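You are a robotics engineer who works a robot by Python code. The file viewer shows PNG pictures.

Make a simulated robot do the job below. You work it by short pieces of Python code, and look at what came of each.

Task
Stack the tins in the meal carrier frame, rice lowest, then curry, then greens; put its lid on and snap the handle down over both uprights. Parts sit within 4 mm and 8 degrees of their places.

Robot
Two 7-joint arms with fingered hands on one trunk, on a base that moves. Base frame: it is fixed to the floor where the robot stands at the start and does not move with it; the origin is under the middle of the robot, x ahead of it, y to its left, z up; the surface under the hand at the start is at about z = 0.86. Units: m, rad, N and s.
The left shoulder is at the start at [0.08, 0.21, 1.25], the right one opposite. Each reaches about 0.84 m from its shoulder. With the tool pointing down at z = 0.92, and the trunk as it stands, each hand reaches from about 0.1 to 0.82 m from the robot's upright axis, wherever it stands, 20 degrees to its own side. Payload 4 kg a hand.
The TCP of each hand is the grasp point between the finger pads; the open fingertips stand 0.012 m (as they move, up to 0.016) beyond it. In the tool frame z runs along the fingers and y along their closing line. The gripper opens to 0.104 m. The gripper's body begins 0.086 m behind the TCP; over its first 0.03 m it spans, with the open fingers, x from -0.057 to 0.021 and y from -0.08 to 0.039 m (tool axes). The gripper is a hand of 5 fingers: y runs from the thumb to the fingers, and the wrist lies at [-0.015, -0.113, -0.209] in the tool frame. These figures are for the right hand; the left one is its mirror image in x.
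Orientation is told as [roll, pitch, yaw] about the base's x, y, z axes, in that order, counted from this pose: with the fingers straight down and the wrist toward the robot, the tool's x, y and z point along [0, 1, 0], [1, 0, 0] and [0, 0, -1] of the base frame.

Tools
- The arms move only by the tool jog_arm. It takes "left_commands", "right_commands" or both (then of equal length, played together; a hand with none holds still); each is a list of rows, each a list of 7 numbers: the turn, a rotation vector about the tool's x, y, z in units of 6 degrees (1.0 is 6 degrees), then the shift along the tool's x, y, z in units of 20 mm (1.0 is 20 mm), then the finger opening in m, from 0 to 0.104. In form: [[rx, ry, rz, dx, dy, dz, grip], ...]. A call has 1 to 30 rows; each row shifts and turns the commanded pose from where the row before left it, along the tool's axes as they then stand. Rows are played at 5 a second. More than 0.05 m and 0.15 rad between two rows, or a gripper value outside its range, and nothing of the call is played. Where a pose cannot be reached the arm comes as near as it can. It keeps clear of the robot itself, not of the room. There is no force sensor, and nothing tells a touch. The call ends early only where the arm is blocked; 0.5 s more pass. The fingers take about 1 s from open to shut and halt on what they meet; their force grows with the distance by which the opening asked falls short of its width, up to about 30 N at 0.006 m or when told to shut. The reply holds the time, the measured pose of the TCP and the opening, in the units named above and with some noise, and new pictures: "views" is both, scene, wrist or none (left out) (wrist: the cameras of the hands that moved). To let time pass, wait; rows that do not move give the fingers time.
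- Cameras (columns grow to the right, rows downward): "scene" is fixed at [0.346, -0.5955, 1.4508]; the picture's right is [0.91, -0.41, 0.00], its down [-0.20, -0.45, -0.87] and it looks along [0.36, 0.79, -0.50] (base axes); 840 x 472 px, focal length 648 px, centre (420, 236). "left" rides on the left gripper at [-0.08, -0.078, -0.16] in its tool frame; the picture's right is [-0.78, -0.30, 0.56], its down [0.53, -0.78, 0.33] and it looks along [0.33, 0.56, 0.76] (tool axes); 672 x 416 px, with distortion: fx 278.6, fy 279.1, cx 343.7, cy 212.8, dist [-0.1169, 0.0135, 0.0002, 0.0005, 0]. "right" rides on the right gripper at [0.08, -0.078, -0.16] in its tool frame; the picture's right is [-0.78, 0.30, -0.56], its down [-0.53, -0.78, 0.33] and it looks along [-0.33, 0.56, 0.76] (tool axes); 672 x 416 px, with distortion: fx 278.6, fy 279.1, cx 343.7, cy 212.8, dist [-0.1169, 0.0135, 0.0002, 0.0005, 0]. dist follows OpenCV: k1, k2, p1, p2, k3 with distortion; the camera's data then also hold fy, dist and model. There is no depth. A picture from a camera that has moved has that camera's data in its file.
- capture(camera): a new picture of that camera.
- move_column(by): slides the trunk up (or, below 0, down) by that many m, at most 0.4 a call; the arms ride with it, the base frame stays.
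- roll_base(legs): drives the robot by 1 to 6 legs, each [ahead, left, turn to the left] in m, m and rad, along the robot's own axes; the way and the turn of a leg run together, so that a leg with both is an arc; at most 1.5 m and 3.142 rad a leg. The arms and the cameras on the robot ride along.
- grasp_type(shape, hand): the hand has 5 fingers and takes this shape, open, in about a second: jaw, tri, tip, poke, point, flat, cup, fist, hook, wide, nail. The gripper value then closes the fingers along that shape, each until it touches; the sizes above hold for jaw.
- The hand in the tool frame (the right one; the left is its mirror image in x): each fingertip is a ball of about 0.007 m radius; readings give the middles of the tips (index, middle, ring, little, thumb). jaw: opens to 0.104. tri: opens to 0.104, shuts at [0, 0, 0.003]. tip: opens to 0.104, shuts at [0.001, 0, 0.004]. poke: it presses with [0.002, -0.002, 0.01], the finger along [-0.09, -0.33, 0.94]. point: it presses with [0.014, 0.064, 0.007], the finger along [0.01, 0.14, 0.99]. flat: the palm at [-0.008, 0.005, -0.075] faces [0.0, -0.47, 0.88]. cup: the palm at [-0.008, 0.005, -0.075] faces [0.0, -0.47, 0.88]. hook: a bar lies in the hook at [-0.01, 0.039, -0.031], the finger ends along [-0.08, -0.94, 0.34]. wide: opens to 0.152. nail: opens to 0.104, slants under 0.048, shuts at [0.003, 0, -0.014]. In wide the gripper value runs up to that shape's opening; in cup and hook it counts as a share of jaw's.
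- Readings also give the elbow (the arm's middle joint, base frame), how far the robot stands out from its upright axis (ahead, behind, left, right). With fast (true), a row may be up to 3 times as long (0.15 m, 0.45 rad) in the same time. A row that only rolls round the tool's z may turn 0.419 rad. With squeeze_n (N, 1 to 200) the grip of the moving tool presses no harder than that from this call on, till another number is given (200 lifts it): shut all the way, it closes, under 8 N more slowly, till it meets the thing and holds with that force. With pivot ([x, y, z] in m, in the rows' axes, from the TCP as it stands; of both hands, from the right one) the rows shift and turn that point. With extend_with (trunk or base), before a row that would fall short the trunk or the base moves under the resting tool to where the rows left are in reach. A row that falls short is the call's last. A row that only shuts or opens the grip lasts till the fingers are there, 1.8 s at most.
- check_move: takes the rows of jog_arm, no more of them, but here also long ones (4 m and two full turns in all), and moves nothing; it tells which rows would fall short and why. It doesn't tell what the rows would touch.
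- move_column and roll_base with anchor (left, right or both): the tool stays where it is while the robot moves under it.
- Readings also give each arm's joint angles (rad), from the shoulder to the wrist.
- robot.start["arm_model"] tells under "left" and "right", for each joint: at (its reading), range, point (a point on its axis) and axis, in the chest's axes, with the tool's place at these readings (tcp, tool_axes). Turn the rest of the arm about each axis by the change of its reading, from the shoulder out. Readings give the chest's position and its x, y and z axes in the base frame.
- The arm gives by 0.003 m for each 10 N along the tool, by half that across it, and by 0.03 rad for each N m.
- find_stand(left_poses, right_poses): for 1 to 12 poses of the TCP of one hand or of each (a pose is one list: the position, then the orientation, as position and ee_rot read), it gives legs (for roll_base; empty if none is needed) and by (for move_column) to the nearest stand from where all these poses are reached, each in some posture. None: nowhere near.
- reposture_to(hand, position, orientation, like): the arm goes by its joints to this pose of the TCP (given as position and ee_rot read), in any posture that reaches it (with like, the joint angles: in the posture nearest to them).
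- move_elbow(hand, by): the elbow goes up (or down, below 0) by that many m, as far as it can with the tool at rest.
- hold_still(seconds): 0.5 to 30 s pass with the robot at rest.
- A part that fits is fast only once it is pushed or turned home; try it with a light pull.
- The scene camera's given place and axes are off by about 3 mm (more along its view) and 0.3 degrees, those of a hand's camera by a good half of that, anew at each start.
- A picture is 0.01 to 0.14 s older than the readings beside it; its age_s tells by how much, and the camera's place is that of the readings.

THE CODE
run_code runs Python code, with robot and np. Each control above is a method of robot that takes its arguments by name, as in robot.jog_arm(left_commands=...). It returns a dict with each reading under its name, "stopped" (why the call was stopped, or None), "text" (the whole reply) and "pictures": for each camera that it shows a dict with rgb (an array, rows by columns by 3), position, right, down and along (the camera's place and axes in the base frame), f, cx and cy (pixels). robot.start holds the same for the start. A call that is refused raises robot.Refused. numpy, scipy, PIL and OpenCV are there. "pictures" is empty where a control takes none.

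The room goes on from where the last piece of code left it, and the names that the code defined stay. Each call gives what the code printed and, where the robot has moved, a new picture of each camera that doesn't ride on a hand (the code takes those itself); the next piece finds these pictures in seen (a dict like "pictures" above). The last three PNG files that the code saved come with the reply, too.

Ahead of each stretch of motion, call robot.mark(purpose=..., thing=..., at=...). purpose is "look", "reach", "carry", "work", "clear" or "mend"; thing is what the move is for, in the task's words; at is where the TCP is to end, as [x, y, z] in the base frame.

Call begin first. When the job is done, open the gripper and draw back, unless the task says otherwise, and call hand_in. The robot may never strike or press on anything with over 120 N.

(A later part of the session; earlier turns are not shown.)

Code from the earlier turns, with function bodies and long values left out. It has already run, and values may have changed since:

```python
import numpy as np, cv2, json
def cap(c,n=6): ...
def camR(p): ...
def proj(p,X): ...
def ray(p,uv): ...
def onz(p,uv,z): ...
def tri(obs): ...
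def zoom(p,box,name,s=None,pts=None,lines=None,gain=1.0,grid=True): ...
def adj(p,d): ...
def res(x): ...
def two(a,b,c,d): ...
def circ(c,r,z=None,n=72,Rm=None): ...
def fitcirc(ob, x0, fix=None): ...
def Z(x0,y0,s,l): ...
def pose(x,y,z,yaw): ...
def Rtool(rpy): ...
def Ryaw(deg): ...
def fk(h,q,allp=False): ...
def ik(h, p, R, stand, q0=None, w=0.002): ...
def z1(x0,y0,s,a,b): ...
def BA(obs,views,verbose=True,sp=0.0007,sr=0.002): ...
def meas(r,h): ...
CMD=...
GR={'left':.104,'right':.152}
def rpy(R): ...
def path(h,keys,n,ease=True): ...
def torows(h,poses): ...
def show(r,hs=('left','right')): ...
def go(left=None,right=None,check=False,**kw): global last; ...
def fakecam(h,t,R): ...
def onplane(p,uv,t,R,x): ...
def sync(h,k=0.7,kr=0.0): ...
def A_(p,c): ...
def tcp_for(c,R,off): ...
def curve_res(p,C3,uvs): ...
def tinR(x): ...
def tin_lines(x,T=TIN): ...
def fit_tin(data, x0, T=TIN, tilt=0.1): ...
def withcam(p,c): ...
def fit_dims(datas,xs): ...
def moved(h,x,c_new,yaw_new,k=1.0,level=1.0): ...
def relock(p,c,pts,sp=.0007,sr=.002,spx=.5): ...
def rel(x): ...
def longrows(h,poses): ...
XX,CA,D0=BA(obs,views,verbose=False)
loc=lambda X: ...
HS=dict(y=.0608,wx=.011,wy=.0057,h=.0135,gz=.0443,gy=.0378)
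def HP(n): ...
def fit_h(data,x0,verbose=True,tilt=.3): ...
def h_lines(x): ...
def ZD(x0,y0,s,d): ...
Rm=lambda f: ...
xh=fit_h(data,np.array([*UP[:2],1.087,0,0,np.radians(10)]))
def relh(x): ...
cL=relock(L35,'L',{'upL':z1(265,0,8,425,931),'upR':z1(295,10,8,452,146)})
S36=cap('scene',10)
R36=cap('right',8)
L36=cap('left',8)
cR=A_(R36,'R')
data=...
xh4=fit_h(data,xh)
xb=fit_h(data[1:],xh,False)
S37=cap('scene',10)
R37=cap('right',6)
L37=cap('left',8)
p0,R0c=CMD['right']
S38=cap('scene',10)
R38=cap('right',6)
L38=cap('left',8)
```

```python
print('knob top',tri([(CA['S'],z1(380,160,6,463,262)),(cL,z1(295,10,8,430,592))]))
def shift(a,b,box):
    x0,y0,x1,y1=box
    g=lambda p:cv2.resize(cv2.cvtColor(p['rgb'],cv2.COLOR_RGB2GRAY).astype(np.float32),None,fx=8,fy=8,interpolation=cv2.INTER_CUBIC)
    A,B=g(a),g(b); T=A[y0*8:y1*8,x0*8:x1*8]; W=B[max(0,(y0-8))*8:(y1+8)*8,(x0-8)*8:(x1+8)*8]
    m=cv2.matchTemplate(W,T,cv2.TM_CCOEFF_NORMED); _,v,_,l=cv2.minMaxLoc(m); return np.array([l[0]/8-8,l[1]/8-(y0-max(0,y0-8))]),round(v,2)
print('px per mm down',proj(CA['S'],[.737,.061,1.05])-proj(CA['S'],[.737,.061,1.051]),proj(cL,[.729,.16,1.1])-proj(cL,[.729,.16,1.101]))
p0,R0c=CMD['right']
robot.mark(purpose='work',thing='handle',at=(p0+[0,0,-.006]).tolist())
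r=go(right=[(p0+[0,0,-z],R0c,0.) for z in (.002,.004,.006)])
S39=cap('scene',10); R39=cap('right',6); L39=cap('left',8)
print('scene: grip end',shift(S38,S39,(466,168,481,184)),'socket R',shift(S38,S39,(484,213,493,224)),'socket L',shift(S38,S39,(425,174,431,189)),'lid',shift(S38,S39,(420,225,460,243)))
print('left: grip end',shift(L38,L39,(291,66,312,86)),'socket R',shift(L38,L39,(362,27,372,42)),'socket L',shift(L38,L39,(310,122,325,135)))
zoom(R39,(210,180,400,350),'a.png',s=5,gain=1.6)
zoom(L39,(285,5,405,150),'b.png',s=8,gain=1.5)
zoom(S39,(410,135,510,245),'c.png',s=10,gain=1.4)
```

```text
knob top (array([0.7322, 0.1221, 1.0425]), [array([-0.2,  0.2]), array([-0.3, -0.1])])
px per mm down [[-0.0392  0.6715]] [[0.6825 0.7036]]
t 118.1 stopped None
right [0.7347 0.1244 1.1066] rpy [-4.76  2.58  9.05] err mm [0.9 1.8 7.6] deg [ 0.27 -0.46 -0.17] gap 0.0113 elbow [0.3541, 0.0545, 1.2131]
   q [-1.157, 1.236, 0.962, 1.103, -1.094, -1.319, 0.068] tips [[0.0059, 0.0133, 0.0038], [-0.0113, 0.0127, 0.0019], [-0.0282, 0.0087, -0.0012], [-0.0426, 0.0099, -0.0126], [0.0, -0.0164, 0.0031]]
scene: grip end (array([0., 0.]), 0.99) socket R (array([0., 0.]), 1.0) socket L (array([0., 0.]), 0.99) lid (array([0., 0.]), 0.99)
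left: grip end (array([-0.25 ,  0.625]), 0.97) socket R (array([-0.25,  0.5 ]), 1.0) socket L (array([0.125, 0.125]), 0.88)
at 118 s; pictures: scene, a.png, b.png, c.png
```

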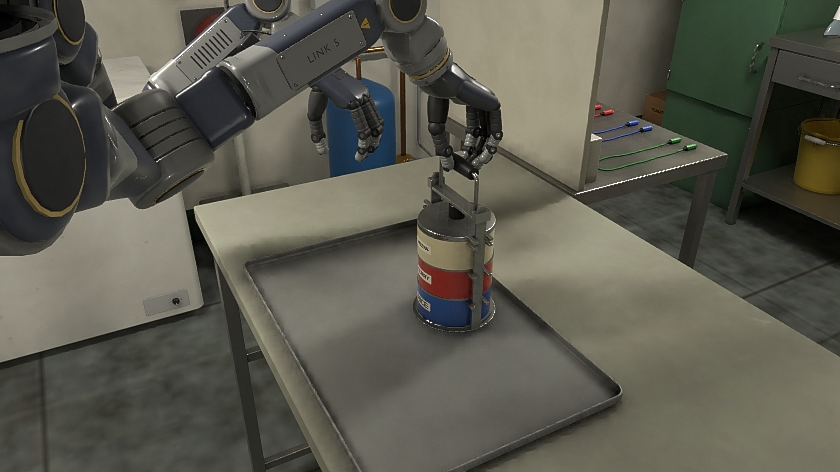

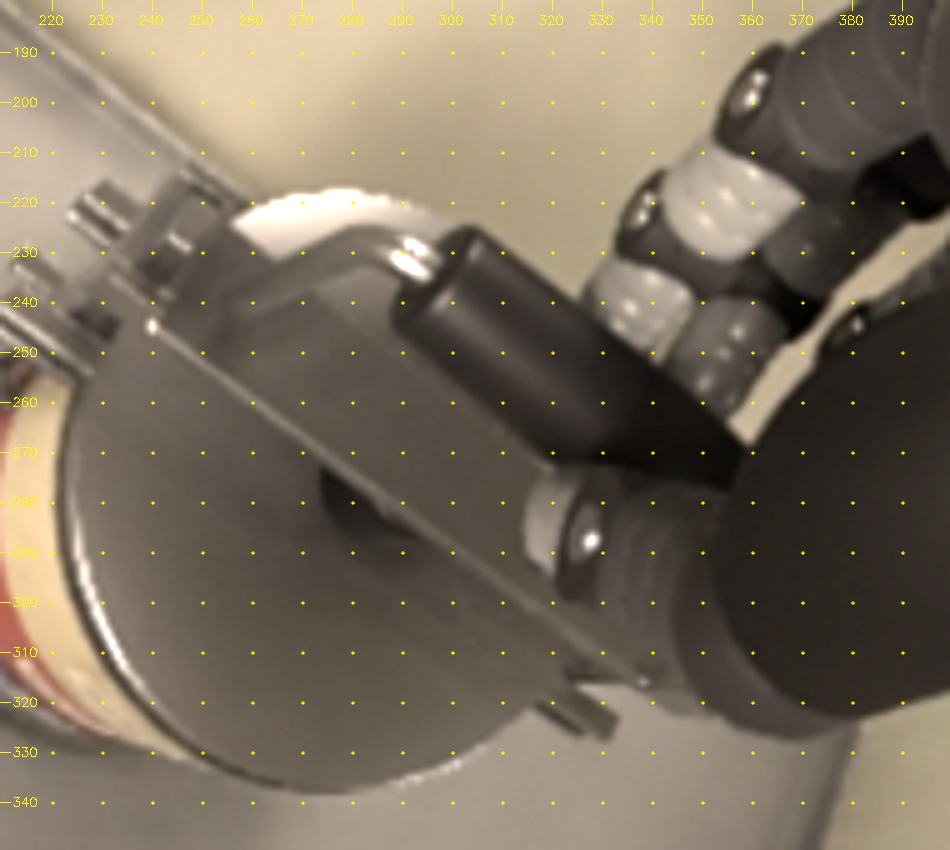

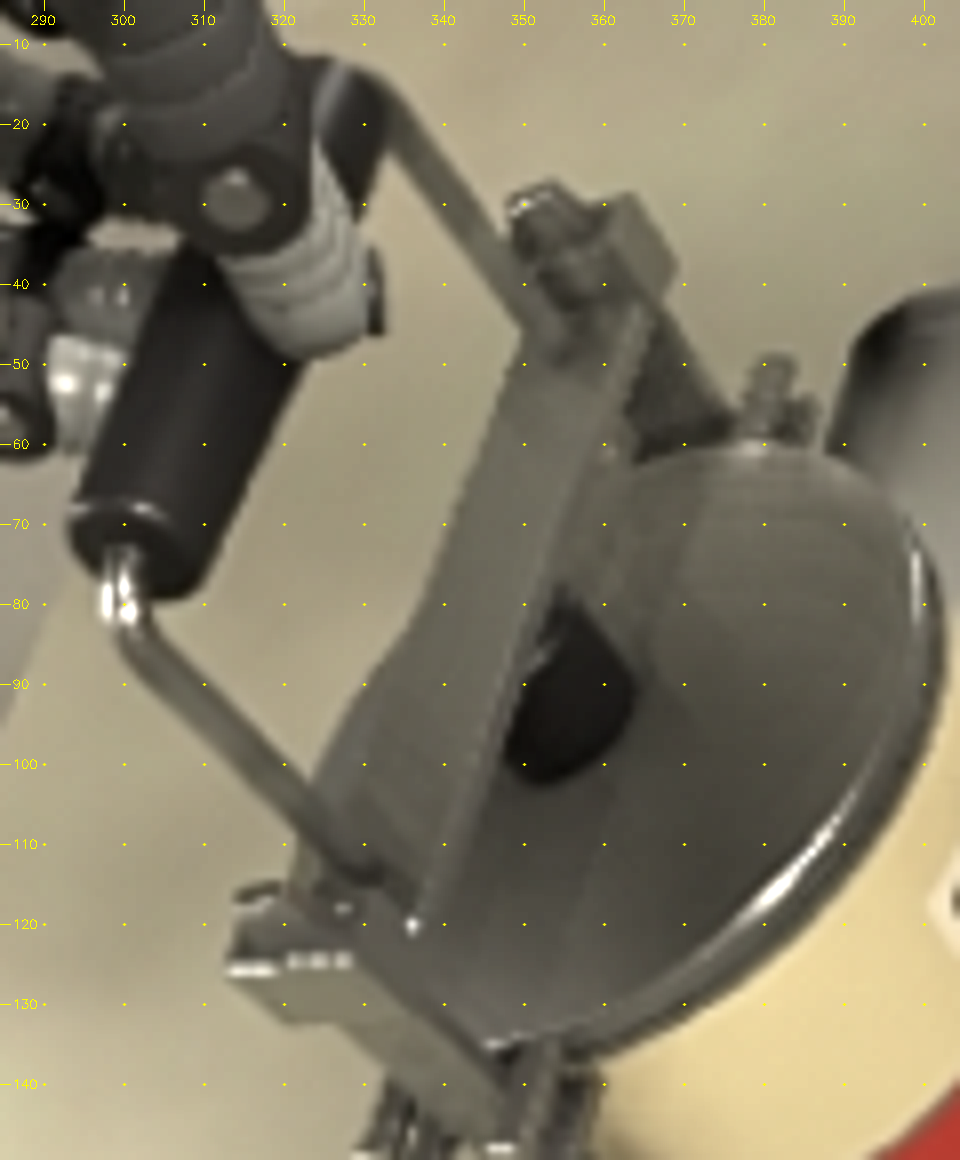

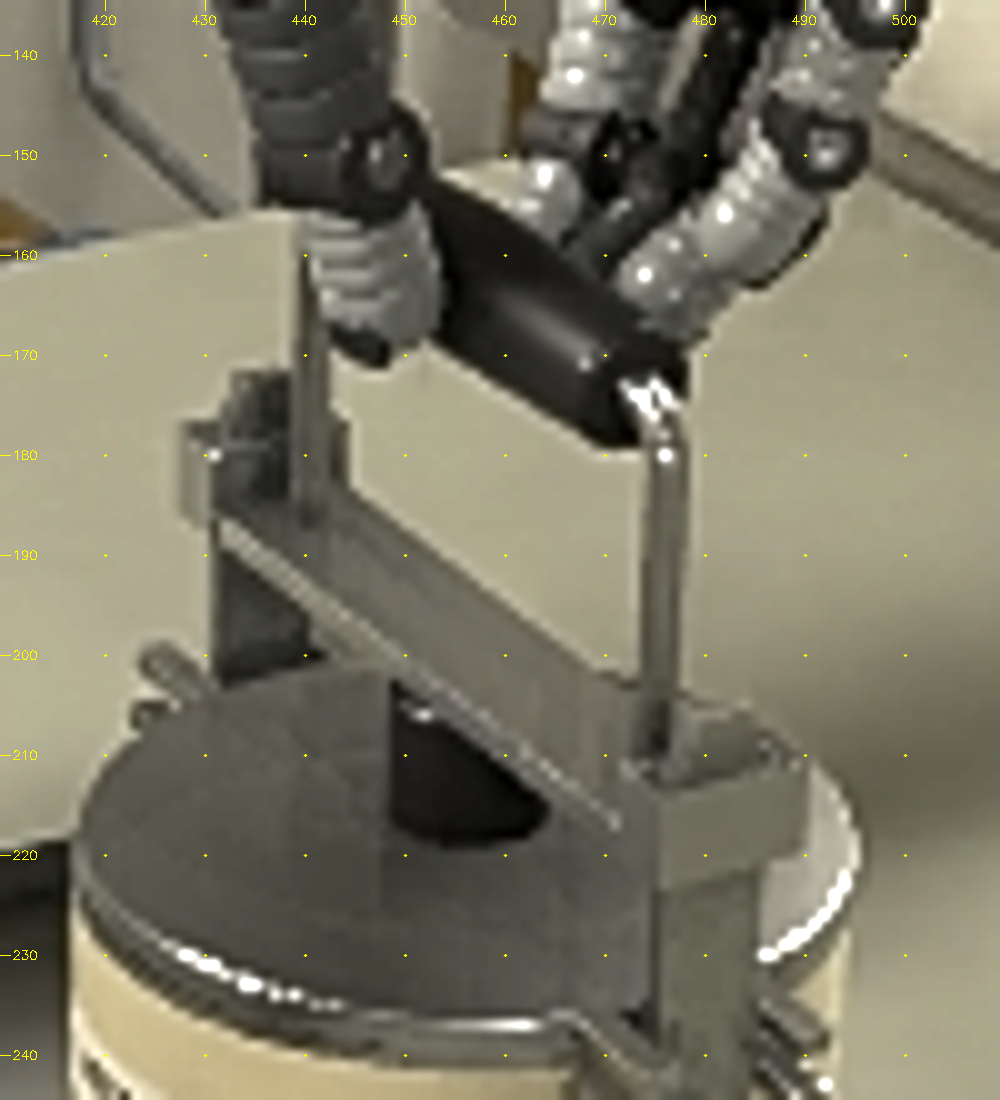

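```python
cL2=relock(L39,'L',{'upL':z1(285,5,8,260,897),'upR':z1(285,5,8,533,195)})
data=[(CA['S'],ZD(410,135,10,{'R-o0':(660,797),'R+o0':(810,760),'R-o1':(660,892),'R+o1':(805,852),'Rg':(652,388),'L-o0':(178,427),'L-o1':(178,513),'L+i0':(350,425)}),1),
(cL2,ZD(285,5,8,{'L+o0':(222,973),'L-o0':(352,962),'L+o1':(288,1025),'Lg':(120,550),'R-o0':(635,192),'R-o1':(680,265)}),1)]
xf=fit_h(data,xh); relh(xf)
print('plate bottom',xf[2]-HS['h'],'knob top 1.0425')
print('travel since hover: scene',shift(S37,S39,(466,158,481,174)) )
zoom(S39,(435,185,485,230),'a.png',s=20,gain=1.8,grid=False)
zoom(L39,(330,65,380,115),'b.png',s=20,gain=1.8,grid=False)
```

```text
relock [ 0.0004  0.0001  0.0001 -0.0002  0.001  -0.0001] [ 0.4  0.1 -0.2 -0. ]
handle [0.7329 0.1218 1.059 ] tilt/yaw [0.16 0.72 3.71] rms 0.52
   {'R-o0': [1.1, 0.1], 'R+o0': [0.2, 0.4], 'R-o1': [0.4, 0.1], 'R+o1': [-0.0, 0.6], 'Rg': [-0.8, 0.0], 'L-o0': [0.1, -0.8], 'L-o1': [-0.1, -0.6], 'L+i0': [-0.1, -0.4]}
   {'L+o0': [0.1, 0.3], 'L-o0': [-0.8, -0.3], 'L+o1': [0.1, 1.0], 'Lg': [1.0, 0.7], 'R-o0': [-0.1, -0.8], 'R-o1': [0.3, -0.6]}
upL rel. to slot (bottom), mm [-0.1 -0.2 21. ]   upR rel. to slot (bottom), mm [ 0.2  0.3 21.9]   
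plate bottom 1.045014009329113 knob top 1.0425
travel since hover: scene (array([0.25, 8.  ]), 0.88)
at 118 s; pictures: a.png, b.png
```

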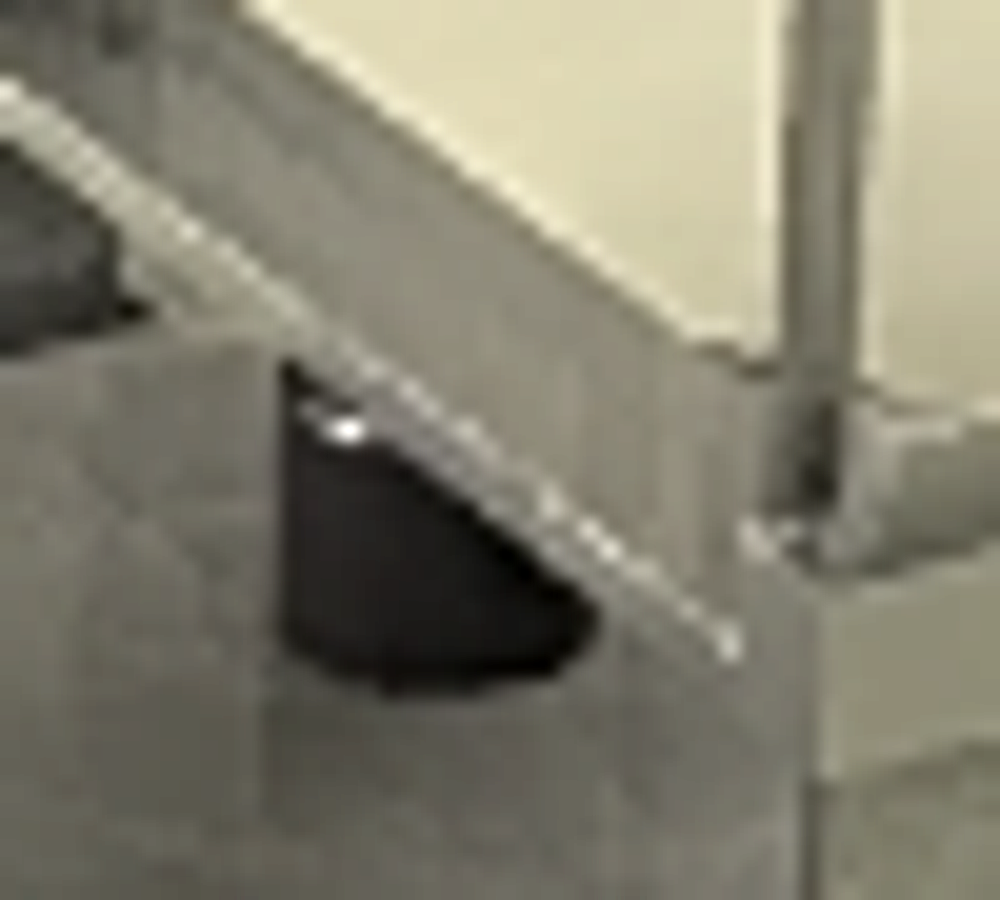

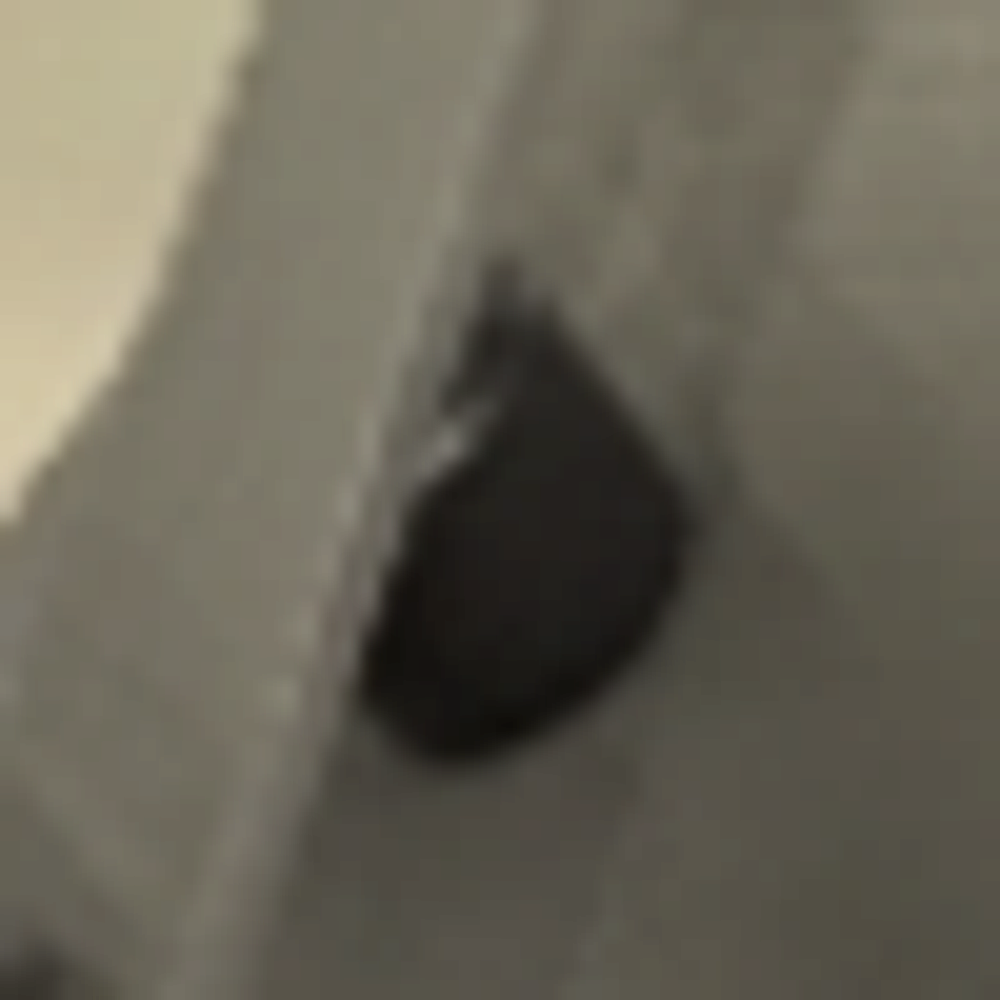

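```python
print(CMD, GR)
S40=cap('scene',4); L40=cap('left',4); R40=cap('right',4)
zoom(S40,(410,135,510,245),'a.png',s=8)
zoom(L40,(285,5,405,150),'b.png',s=6)
from PIL import Image
Image.fromarray(np.asarray(R40['rgb']).astype(np.uint8)).resize((1344,832)).save('c.png')
```

```text
{'left': (array([0.63, 0.31, 1.07]), array([[ 0.7071,  0.7071,  0.    ],
       [ 0.7071, -0.7071,  0.    ],
       [ 0.    ,  0.    , -1.    ]])), 'right': (array([0.7338, 0.1226, 1.099 ]), array([[-0.164 ,  0.9857, -0.039 ],
       [ 0.9827,  0.1598, -0.0938],
       [-0.0862, -0.0537, -0.9948]]))} {'left': 0.05, 'right': 0.0}
at 118 s; pictures: a.png, b.png, c.png
```

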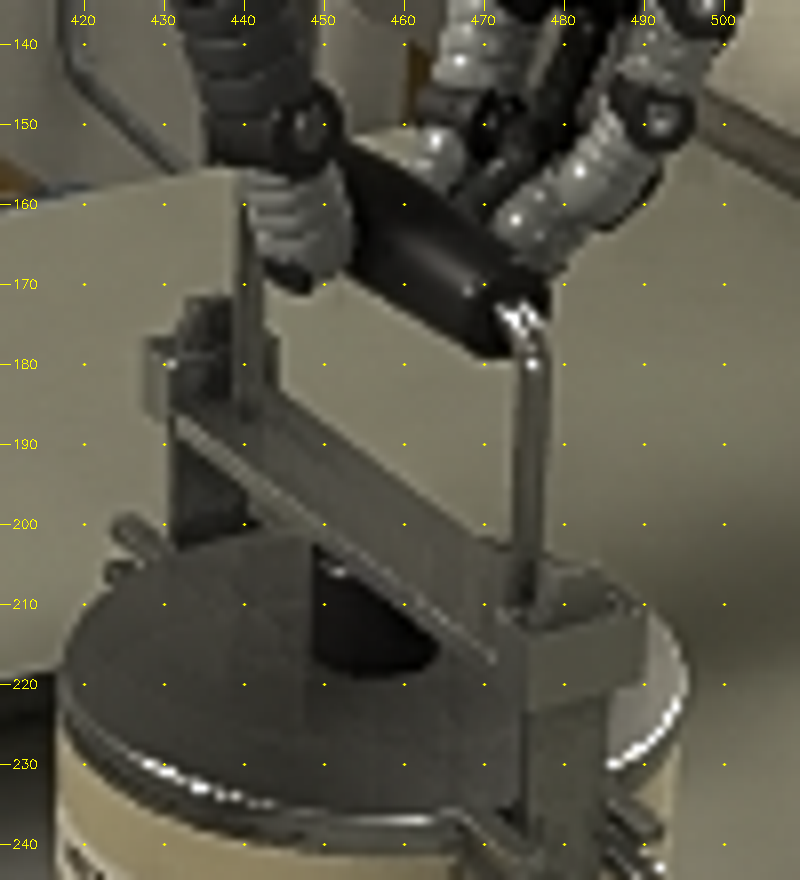

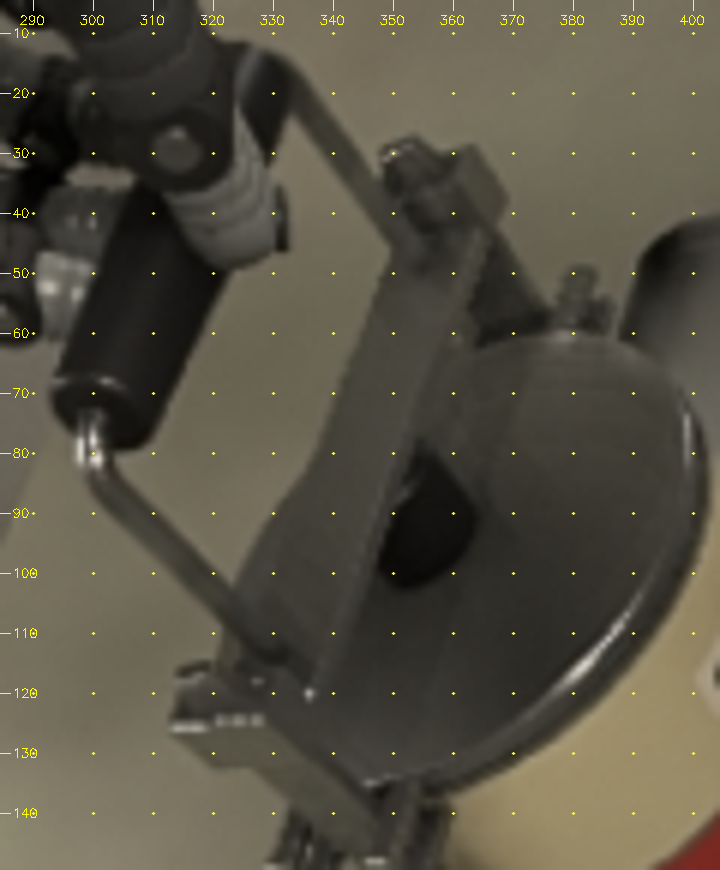

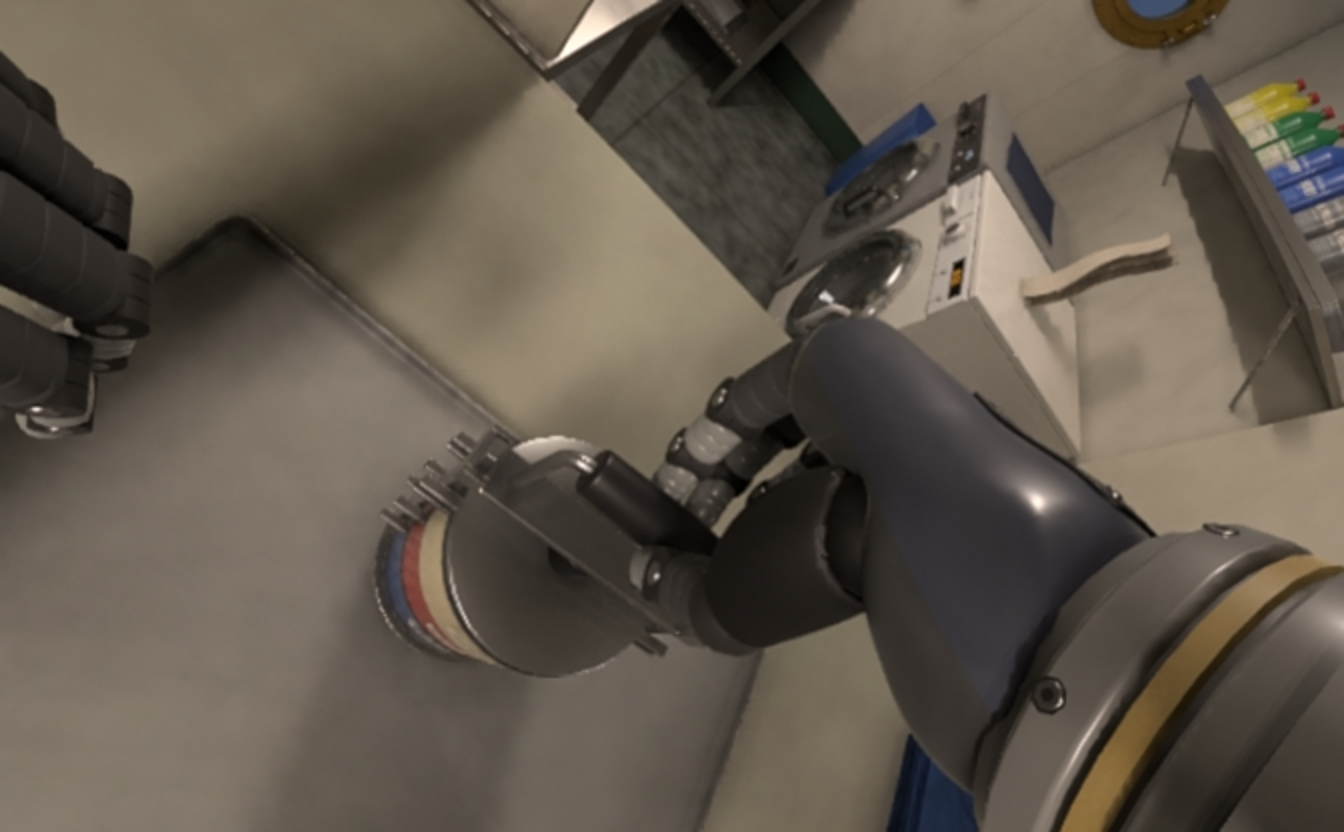

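```python
p,R=CMD['right']
tgt=p+np.array([0,0,-0.004])
robot.mark(purpose="work",thing="handle",at=[float(v) for v in tgt])
go(right=[(p+(tgt-p)*k/3,R,0.0) for k in (1,2,3)])
S41=cap('scene',6); L41=cap('left',6)
for n,b in dict(grip=(466,168,481,184),sR=(484,213,493,224),sL=(425,174,431,189),lid=(420,225,460,243)).items(): print('S',n,shift(S39,S41,b))
for n,b in dict(grip=(291,66,312,86),sR=(362,27,372,42),sL=(310,122,325,135)).items(): print('L',n,shift(L39,L41,b))
zoom(S41,(410,135,510,245),'a.png',s=8)
zoom(L41,(285,5,405,150),'b.png',s=6)
```

```text
t 119.2 stopped None
right [0.7348 0.1241 1.1057] rpy [-4.87  2.52  9.11] err mm [ 1.   1.5 10.7] deg [ 0.17 -0.54 -0.1 ] gap 0.0122 elbow [0.3598, 0.0503, 1.2088]
   q [-1.152, 1.236, 0.96, 1.094, -1.091, -1.316, 0.07] tips [[0.0016, 0.013, 0.0035], [-0.0113, 0.0127, 0.0019], [-0.0282, 0.0087, -0.0012], [-0.0426, 0.0099, -0.0126], [0.0, -0.0164, 0.0031]]
S grip (array([0., 0.]), 0.98)
S sR (array([0., 0.]), 1.0)
S sL (array([0.125, 0.   ]), 0.98)
S lid (array([0., 0.]), 0.99)
L grip (array([-0.25,  0.  ]), 0.96)
L sR (array([-0.375,  0.125]), 1.0)
L sL (array([0.125, 0.   ]), 0.96)
at 119 s; pictures: scene, a.png, b.png
```

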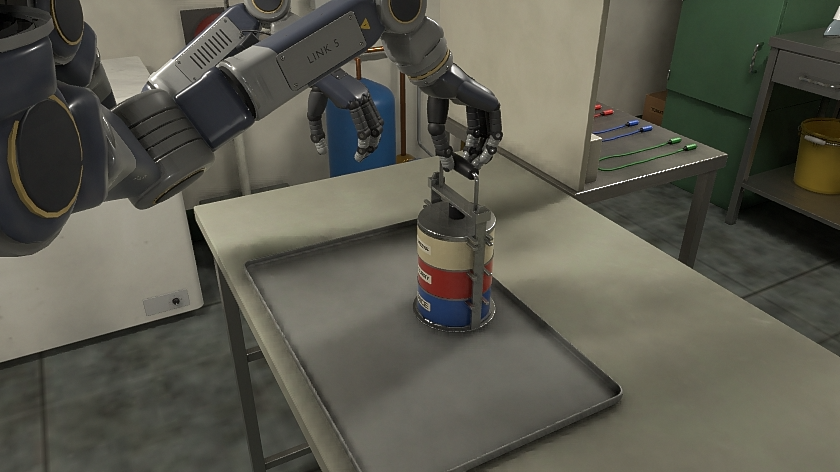

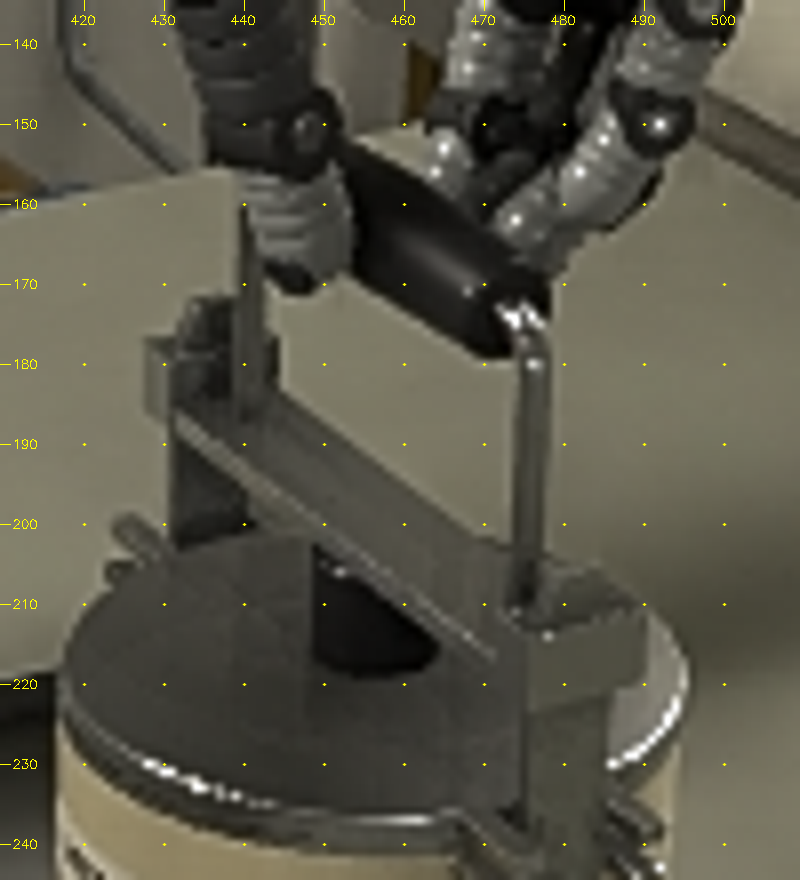

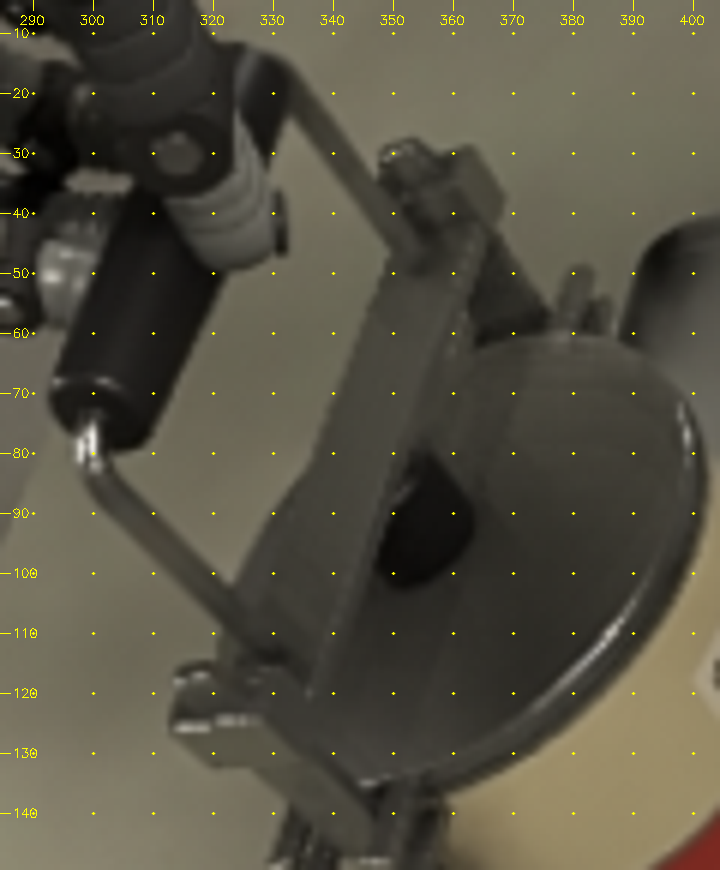

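```python
p,R=CMD['right']
tgt=np.array([0.7338,0.1226,1.1095])
robot.mark(purpose="work",thing="handle",at=[float(v) for v in tgt])
go(right=[(p+(tgt-p)*k,R,0.0) for k in (0.3,0.6,0.8,0.93,1.0)])
S42=cap('scene',6); L42=cap('left',6)
BS=dict(grip=(466,168,481,184),sR=(484,213,493,224),sL=(425,174,431,189),lid=(420,225,460,243),base=(412,310,470,334),tipL=(432,170,439,177))
BL=dict(grip=(291,66,312,86),sR=(362,27,372,42),sL=(310,122,325,135),lid=(375,95,404,135))
for n,b in BS.items(): print('S',n,shift(S39,S42,b))
for n,b in BL.items(): print('L',n,shift(L39,L42,b))
zoom(S42,(410,135,510,245),'a.png',s=8)
zoom(L42,(285,5,405,150),'b.png',s=6)
```

```text
t 120.4 stopped None
right [0.7341 0.124  1.1073] rpy [-4.93  3.27  9.4 ] err mm [ 0.3  1.4 -2.2] deg [-0.01  0.19  0.19] gap 0.0122 elbow [0.3574, 0.053, 1.2173]
   q [-1.162, 1.244, 0.977, 1.108, -1.103, -1.323, 0.054] tips [[0.0019, 0.0145, 0.0038], [-0.0113, 0.0127, 0.0019], [-0.0282, 0.0087, -0.0012], [-0.0426, 0.0099, -0.0126], [0.0006, -0.0149, 0.0016]]
S grip (array([0., 0.]), 0.97)
S sR (array([0., 0.]), 0.99)
S sL (array([0.   , 0.125]), 0.96)
S lid (array([0., 0.]), 1.0)
S base (array([0., 0.]), 0.96)
S tipL (array([0.125, 0.   ]), 0.97)
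L grip (array([ 0.875, -1.25 ]), 0.96)
L sR (array([ 0.875, -1.   ]), 1.0)
L sL (array([ 1.   , -1.125]), 0.96)
L lid (array([ 1., -1.]), 1.0)
at 120 s; pictures: scene, a.png, b.png
```

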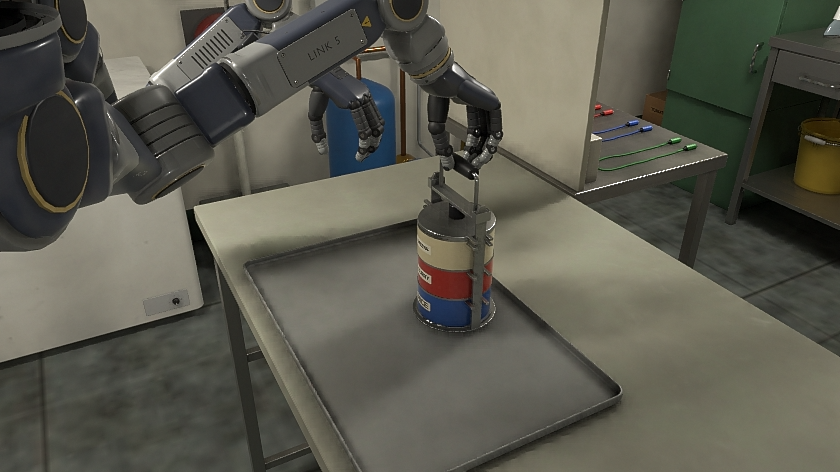

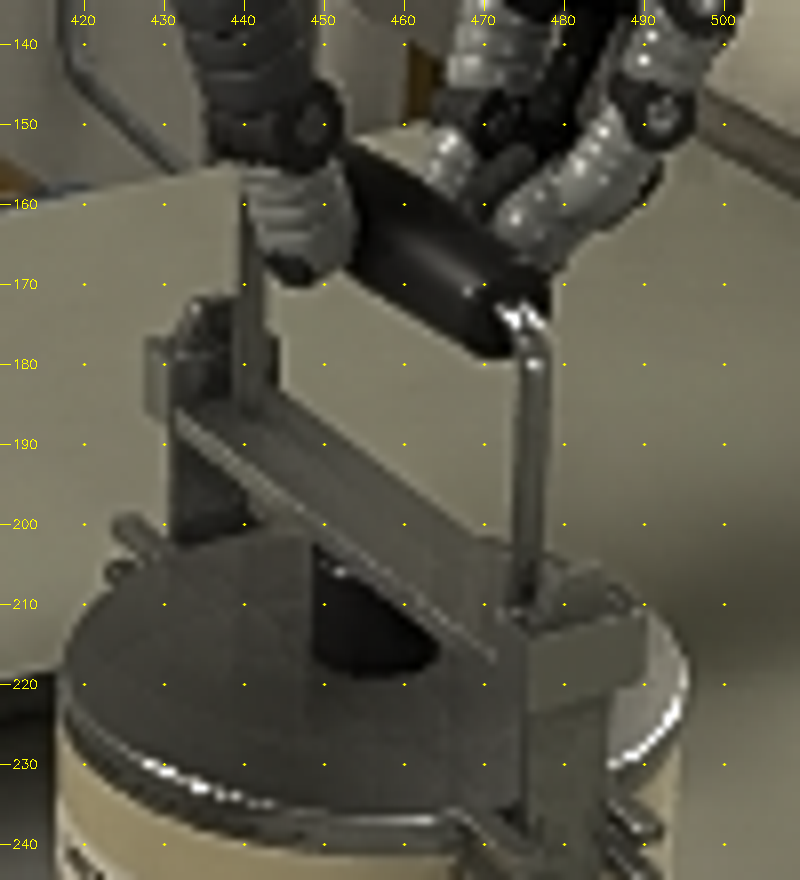

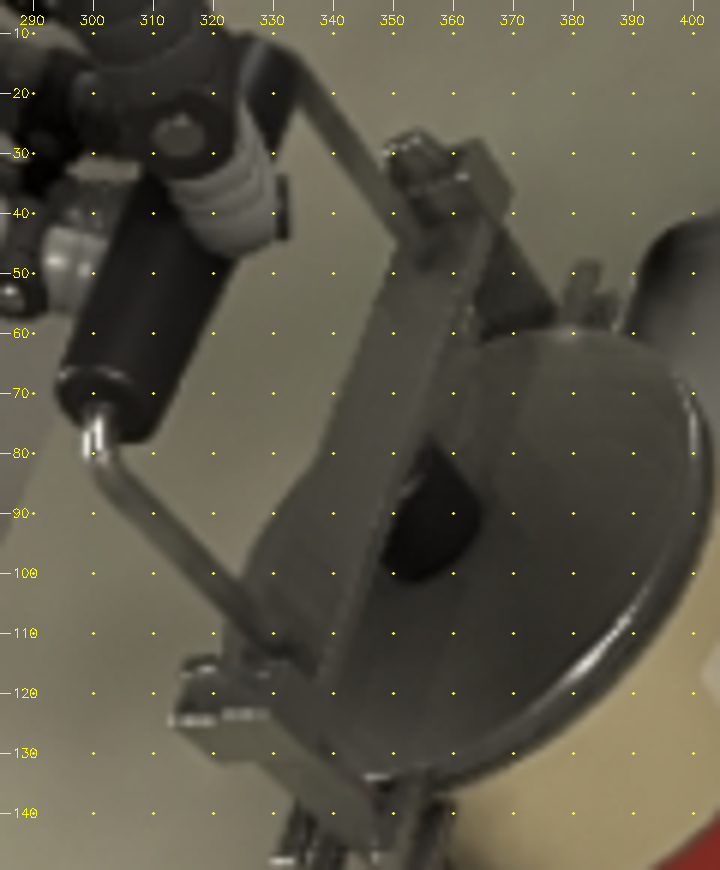

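```python
p,R=CMD['right']
tgt=np.array([0.7340,0.1236,1.1118])
robot.mark(purpose="work",thing="handle",at=[float(v) for v in tgt])
go(right=[(p+(tgt-p)*k,R,0.0) for k in (0.5,1.0)])
S43=cap('scene',6); L43=cap('left',6)
for n,b in BS.items(): print('S',n,shift(S39,S43,b))
for n,b in BL.items(): print('L',n,shift(L39,L43,b))
zoom(S43,(400,135,520,340),'a.png',s=5)
zoom(L43,(285,5,405,150),'b.png',s=6)
```

```text
t 121.1 stopped None
right [0.735  0.1245 1.1066] rpy [-4.93  3.27  9.28] err mm [ 1.   0.9 -5.2] deg [-0.01  0.19  0.07] gap 0.0118 elbow [0.3574, 0.053, 1.2173]
   q [-1.161, 1.246, 0.976, 1.105, -1.107, -1.326, 0.058] tips [[0.0019, 0.0145, 0.0038], [-0.0113, 0.0127, 0.0019], [-0.0282, 0.0087, -0.0012], [-0.0426, 0.0099, -0.0126], [0.0006, -0.0149, 0.0016]]
S grip (array([0.25, 0.  ]), 0.9)
S sR (array([0.125, 0.125]), 0.99)
S sL (array([ 0.875, -0.125]), 0.96)
S lid (array([0.625, 0.   ]), 0.94)
S base (array([0.125, 0.   ]), 0.85)
S tipL (array([1., 0.]), 0.99)
L grip (array([ 0.25 , -1.125]), 0.98)
L sR (array([ 1.125, -1.125]), 1.0)
L sL (array([ 0.5  , -1.125]), 0.96)
L lid (array([ 0.875, -1.125]), 0.99)
at 121 s; pictures: scene, a.png, b.png
```

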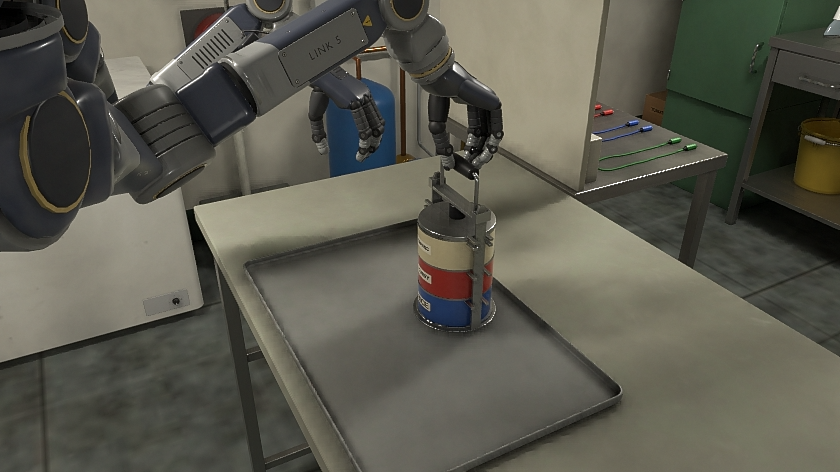

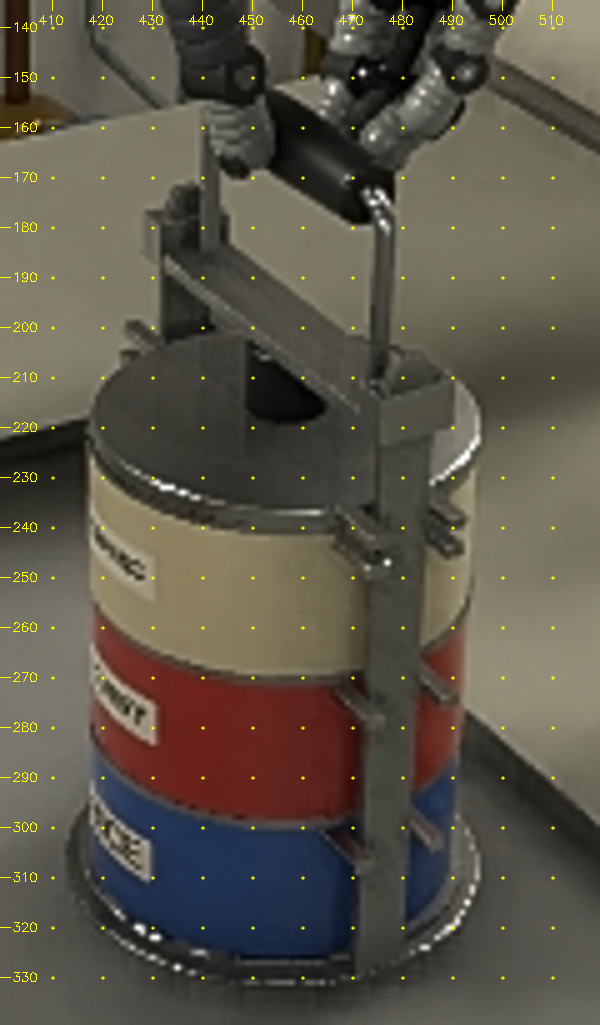

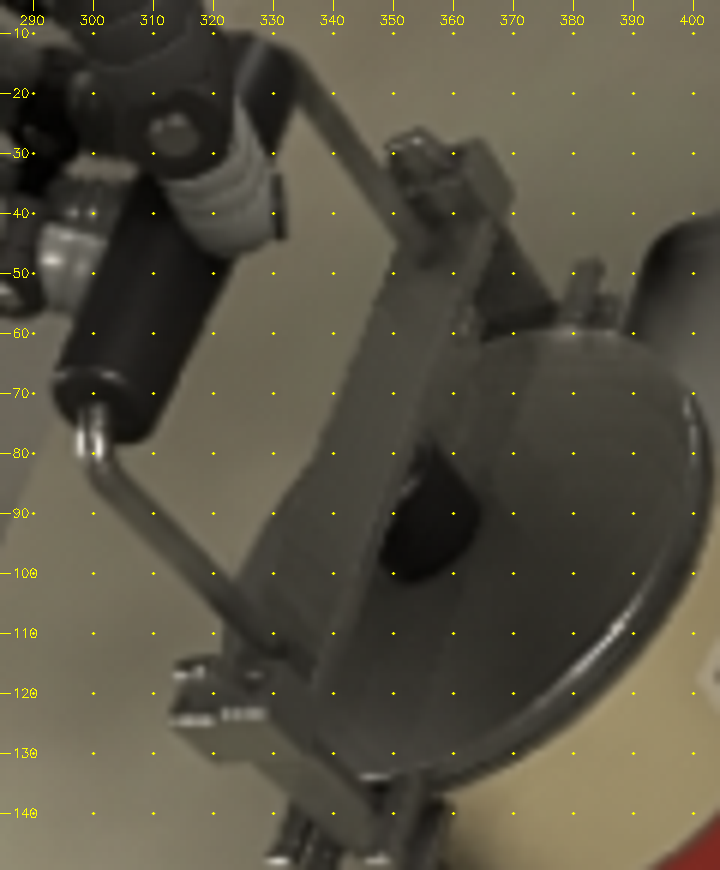

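```python
p,R=CMD['right']
p0=np.array([0.7342,0.1236,1.1062])
end=np.array([0.635,0.0,1.185])
robot.mark(purpose="clear",thing="handle",at=[float(v) for v in end])
first=[((p+p0)/2,R,0.0),(p0,R,0.0),(p0,R,0.06)]
sv=(CMD['right'],GR['right'])
CMD['right']=(p0,R); GR['right']=0.06
rest=path('right',[(0.38,p0+np.array([0,0,0.045]),R,0.075),(1.0,end,Ryaw(12),0.09)],10)
CMD['right'],GR['right']=sv
for q in rest: print(q[0].round(4),round(q[2],3))
go(right=first+rest,check=True)
```

```text
[0.7342 0.1236 1.1147] 0.063
[0.7342 0.1236 1.1264] 0.066
[0.7342 0.1236 1.1393] 0.071
[0.7342 0.1236 1.1507] 0.075
[0.7293 0.1176 1.1602] 0.079
[0.7149 0.0996 1.169 ] 0.082
[0.6942 0.0738 1.176 ] 0.085
[0.6713 0.0452 1.181 ] 0.087
[0.6504 0.0192 1.1838] 0.089
[ 0.635 -0.     1.185] 0.09
every row is in reach
right fingertips at the last pose, as now bent (base frame): [[0.649, 0.006, 1.18], [0.65, -0.007, 1.181], [0.65, -0.025, 1.185], [0.654, -0.039, 1.196], [0.621, -0.002, 1.182]]
at 121 s; pictures: scene
```

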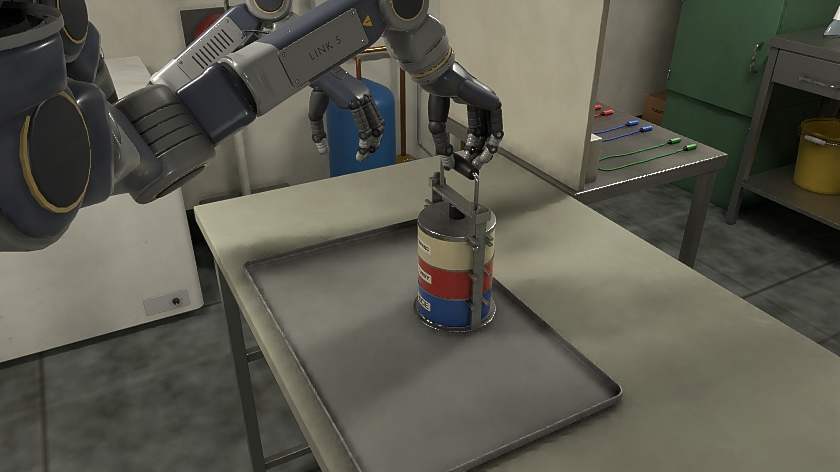

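```python
robot.mark(purpose="clear",thing="handle",at=[float(v) for v in end])
go(right=first+rest)
S44=cap('scene',6); L44=cap('left',6); R44=cap('right',6)
for n,b in BS.items(): print('S',n,shift(S39,S44,b))
zoom(S44,(400,135,520,340),'a.png',s=5)
zoom(L44,(270,0,470,220),'b.png',s=5)
Image.fromarray(R44['rgb']).resize((1344,832),Image.BICUBIC).save('c.png')
```

```text
t 125.5 stopped None
right [ 0.6367 -0.0001  1.1831] rpy [-0.06  0.06 11.92] err mm [ 1.7 -0.1 -1.9] deg [-0.07  0.04 -0.08] gap 0.0891 elbow [0.3094, 0.0665, 1.2136]
   q [-1.326, 1.239, 0.983, 1.864, -1.03, -1.642, -0.457] tips [[0.006, 0.0524, 0.0037], [-0.0118, 0.051, 0.0033], [-0.0276, 0.052, 0.0005], [-0.0416, 0.0492, -0.0154], [-0.0002, -0.0528, 0.0026]]
S grip (array([0.125, 0.   ]), 0.96)
S sR (array([0.   , 0.125]), 0.99)
S sL (array([ 0.875, -0.125]), 0.94)
S lid (array([0.625, 0.   ]), 0.95)
S base (array([0.25, 0.  ]), 0.84)
S tipL (array([ 1.   , -0.125]), 0.95)
at 126 s; pictures: scene, a.png, b.png, c.png
```

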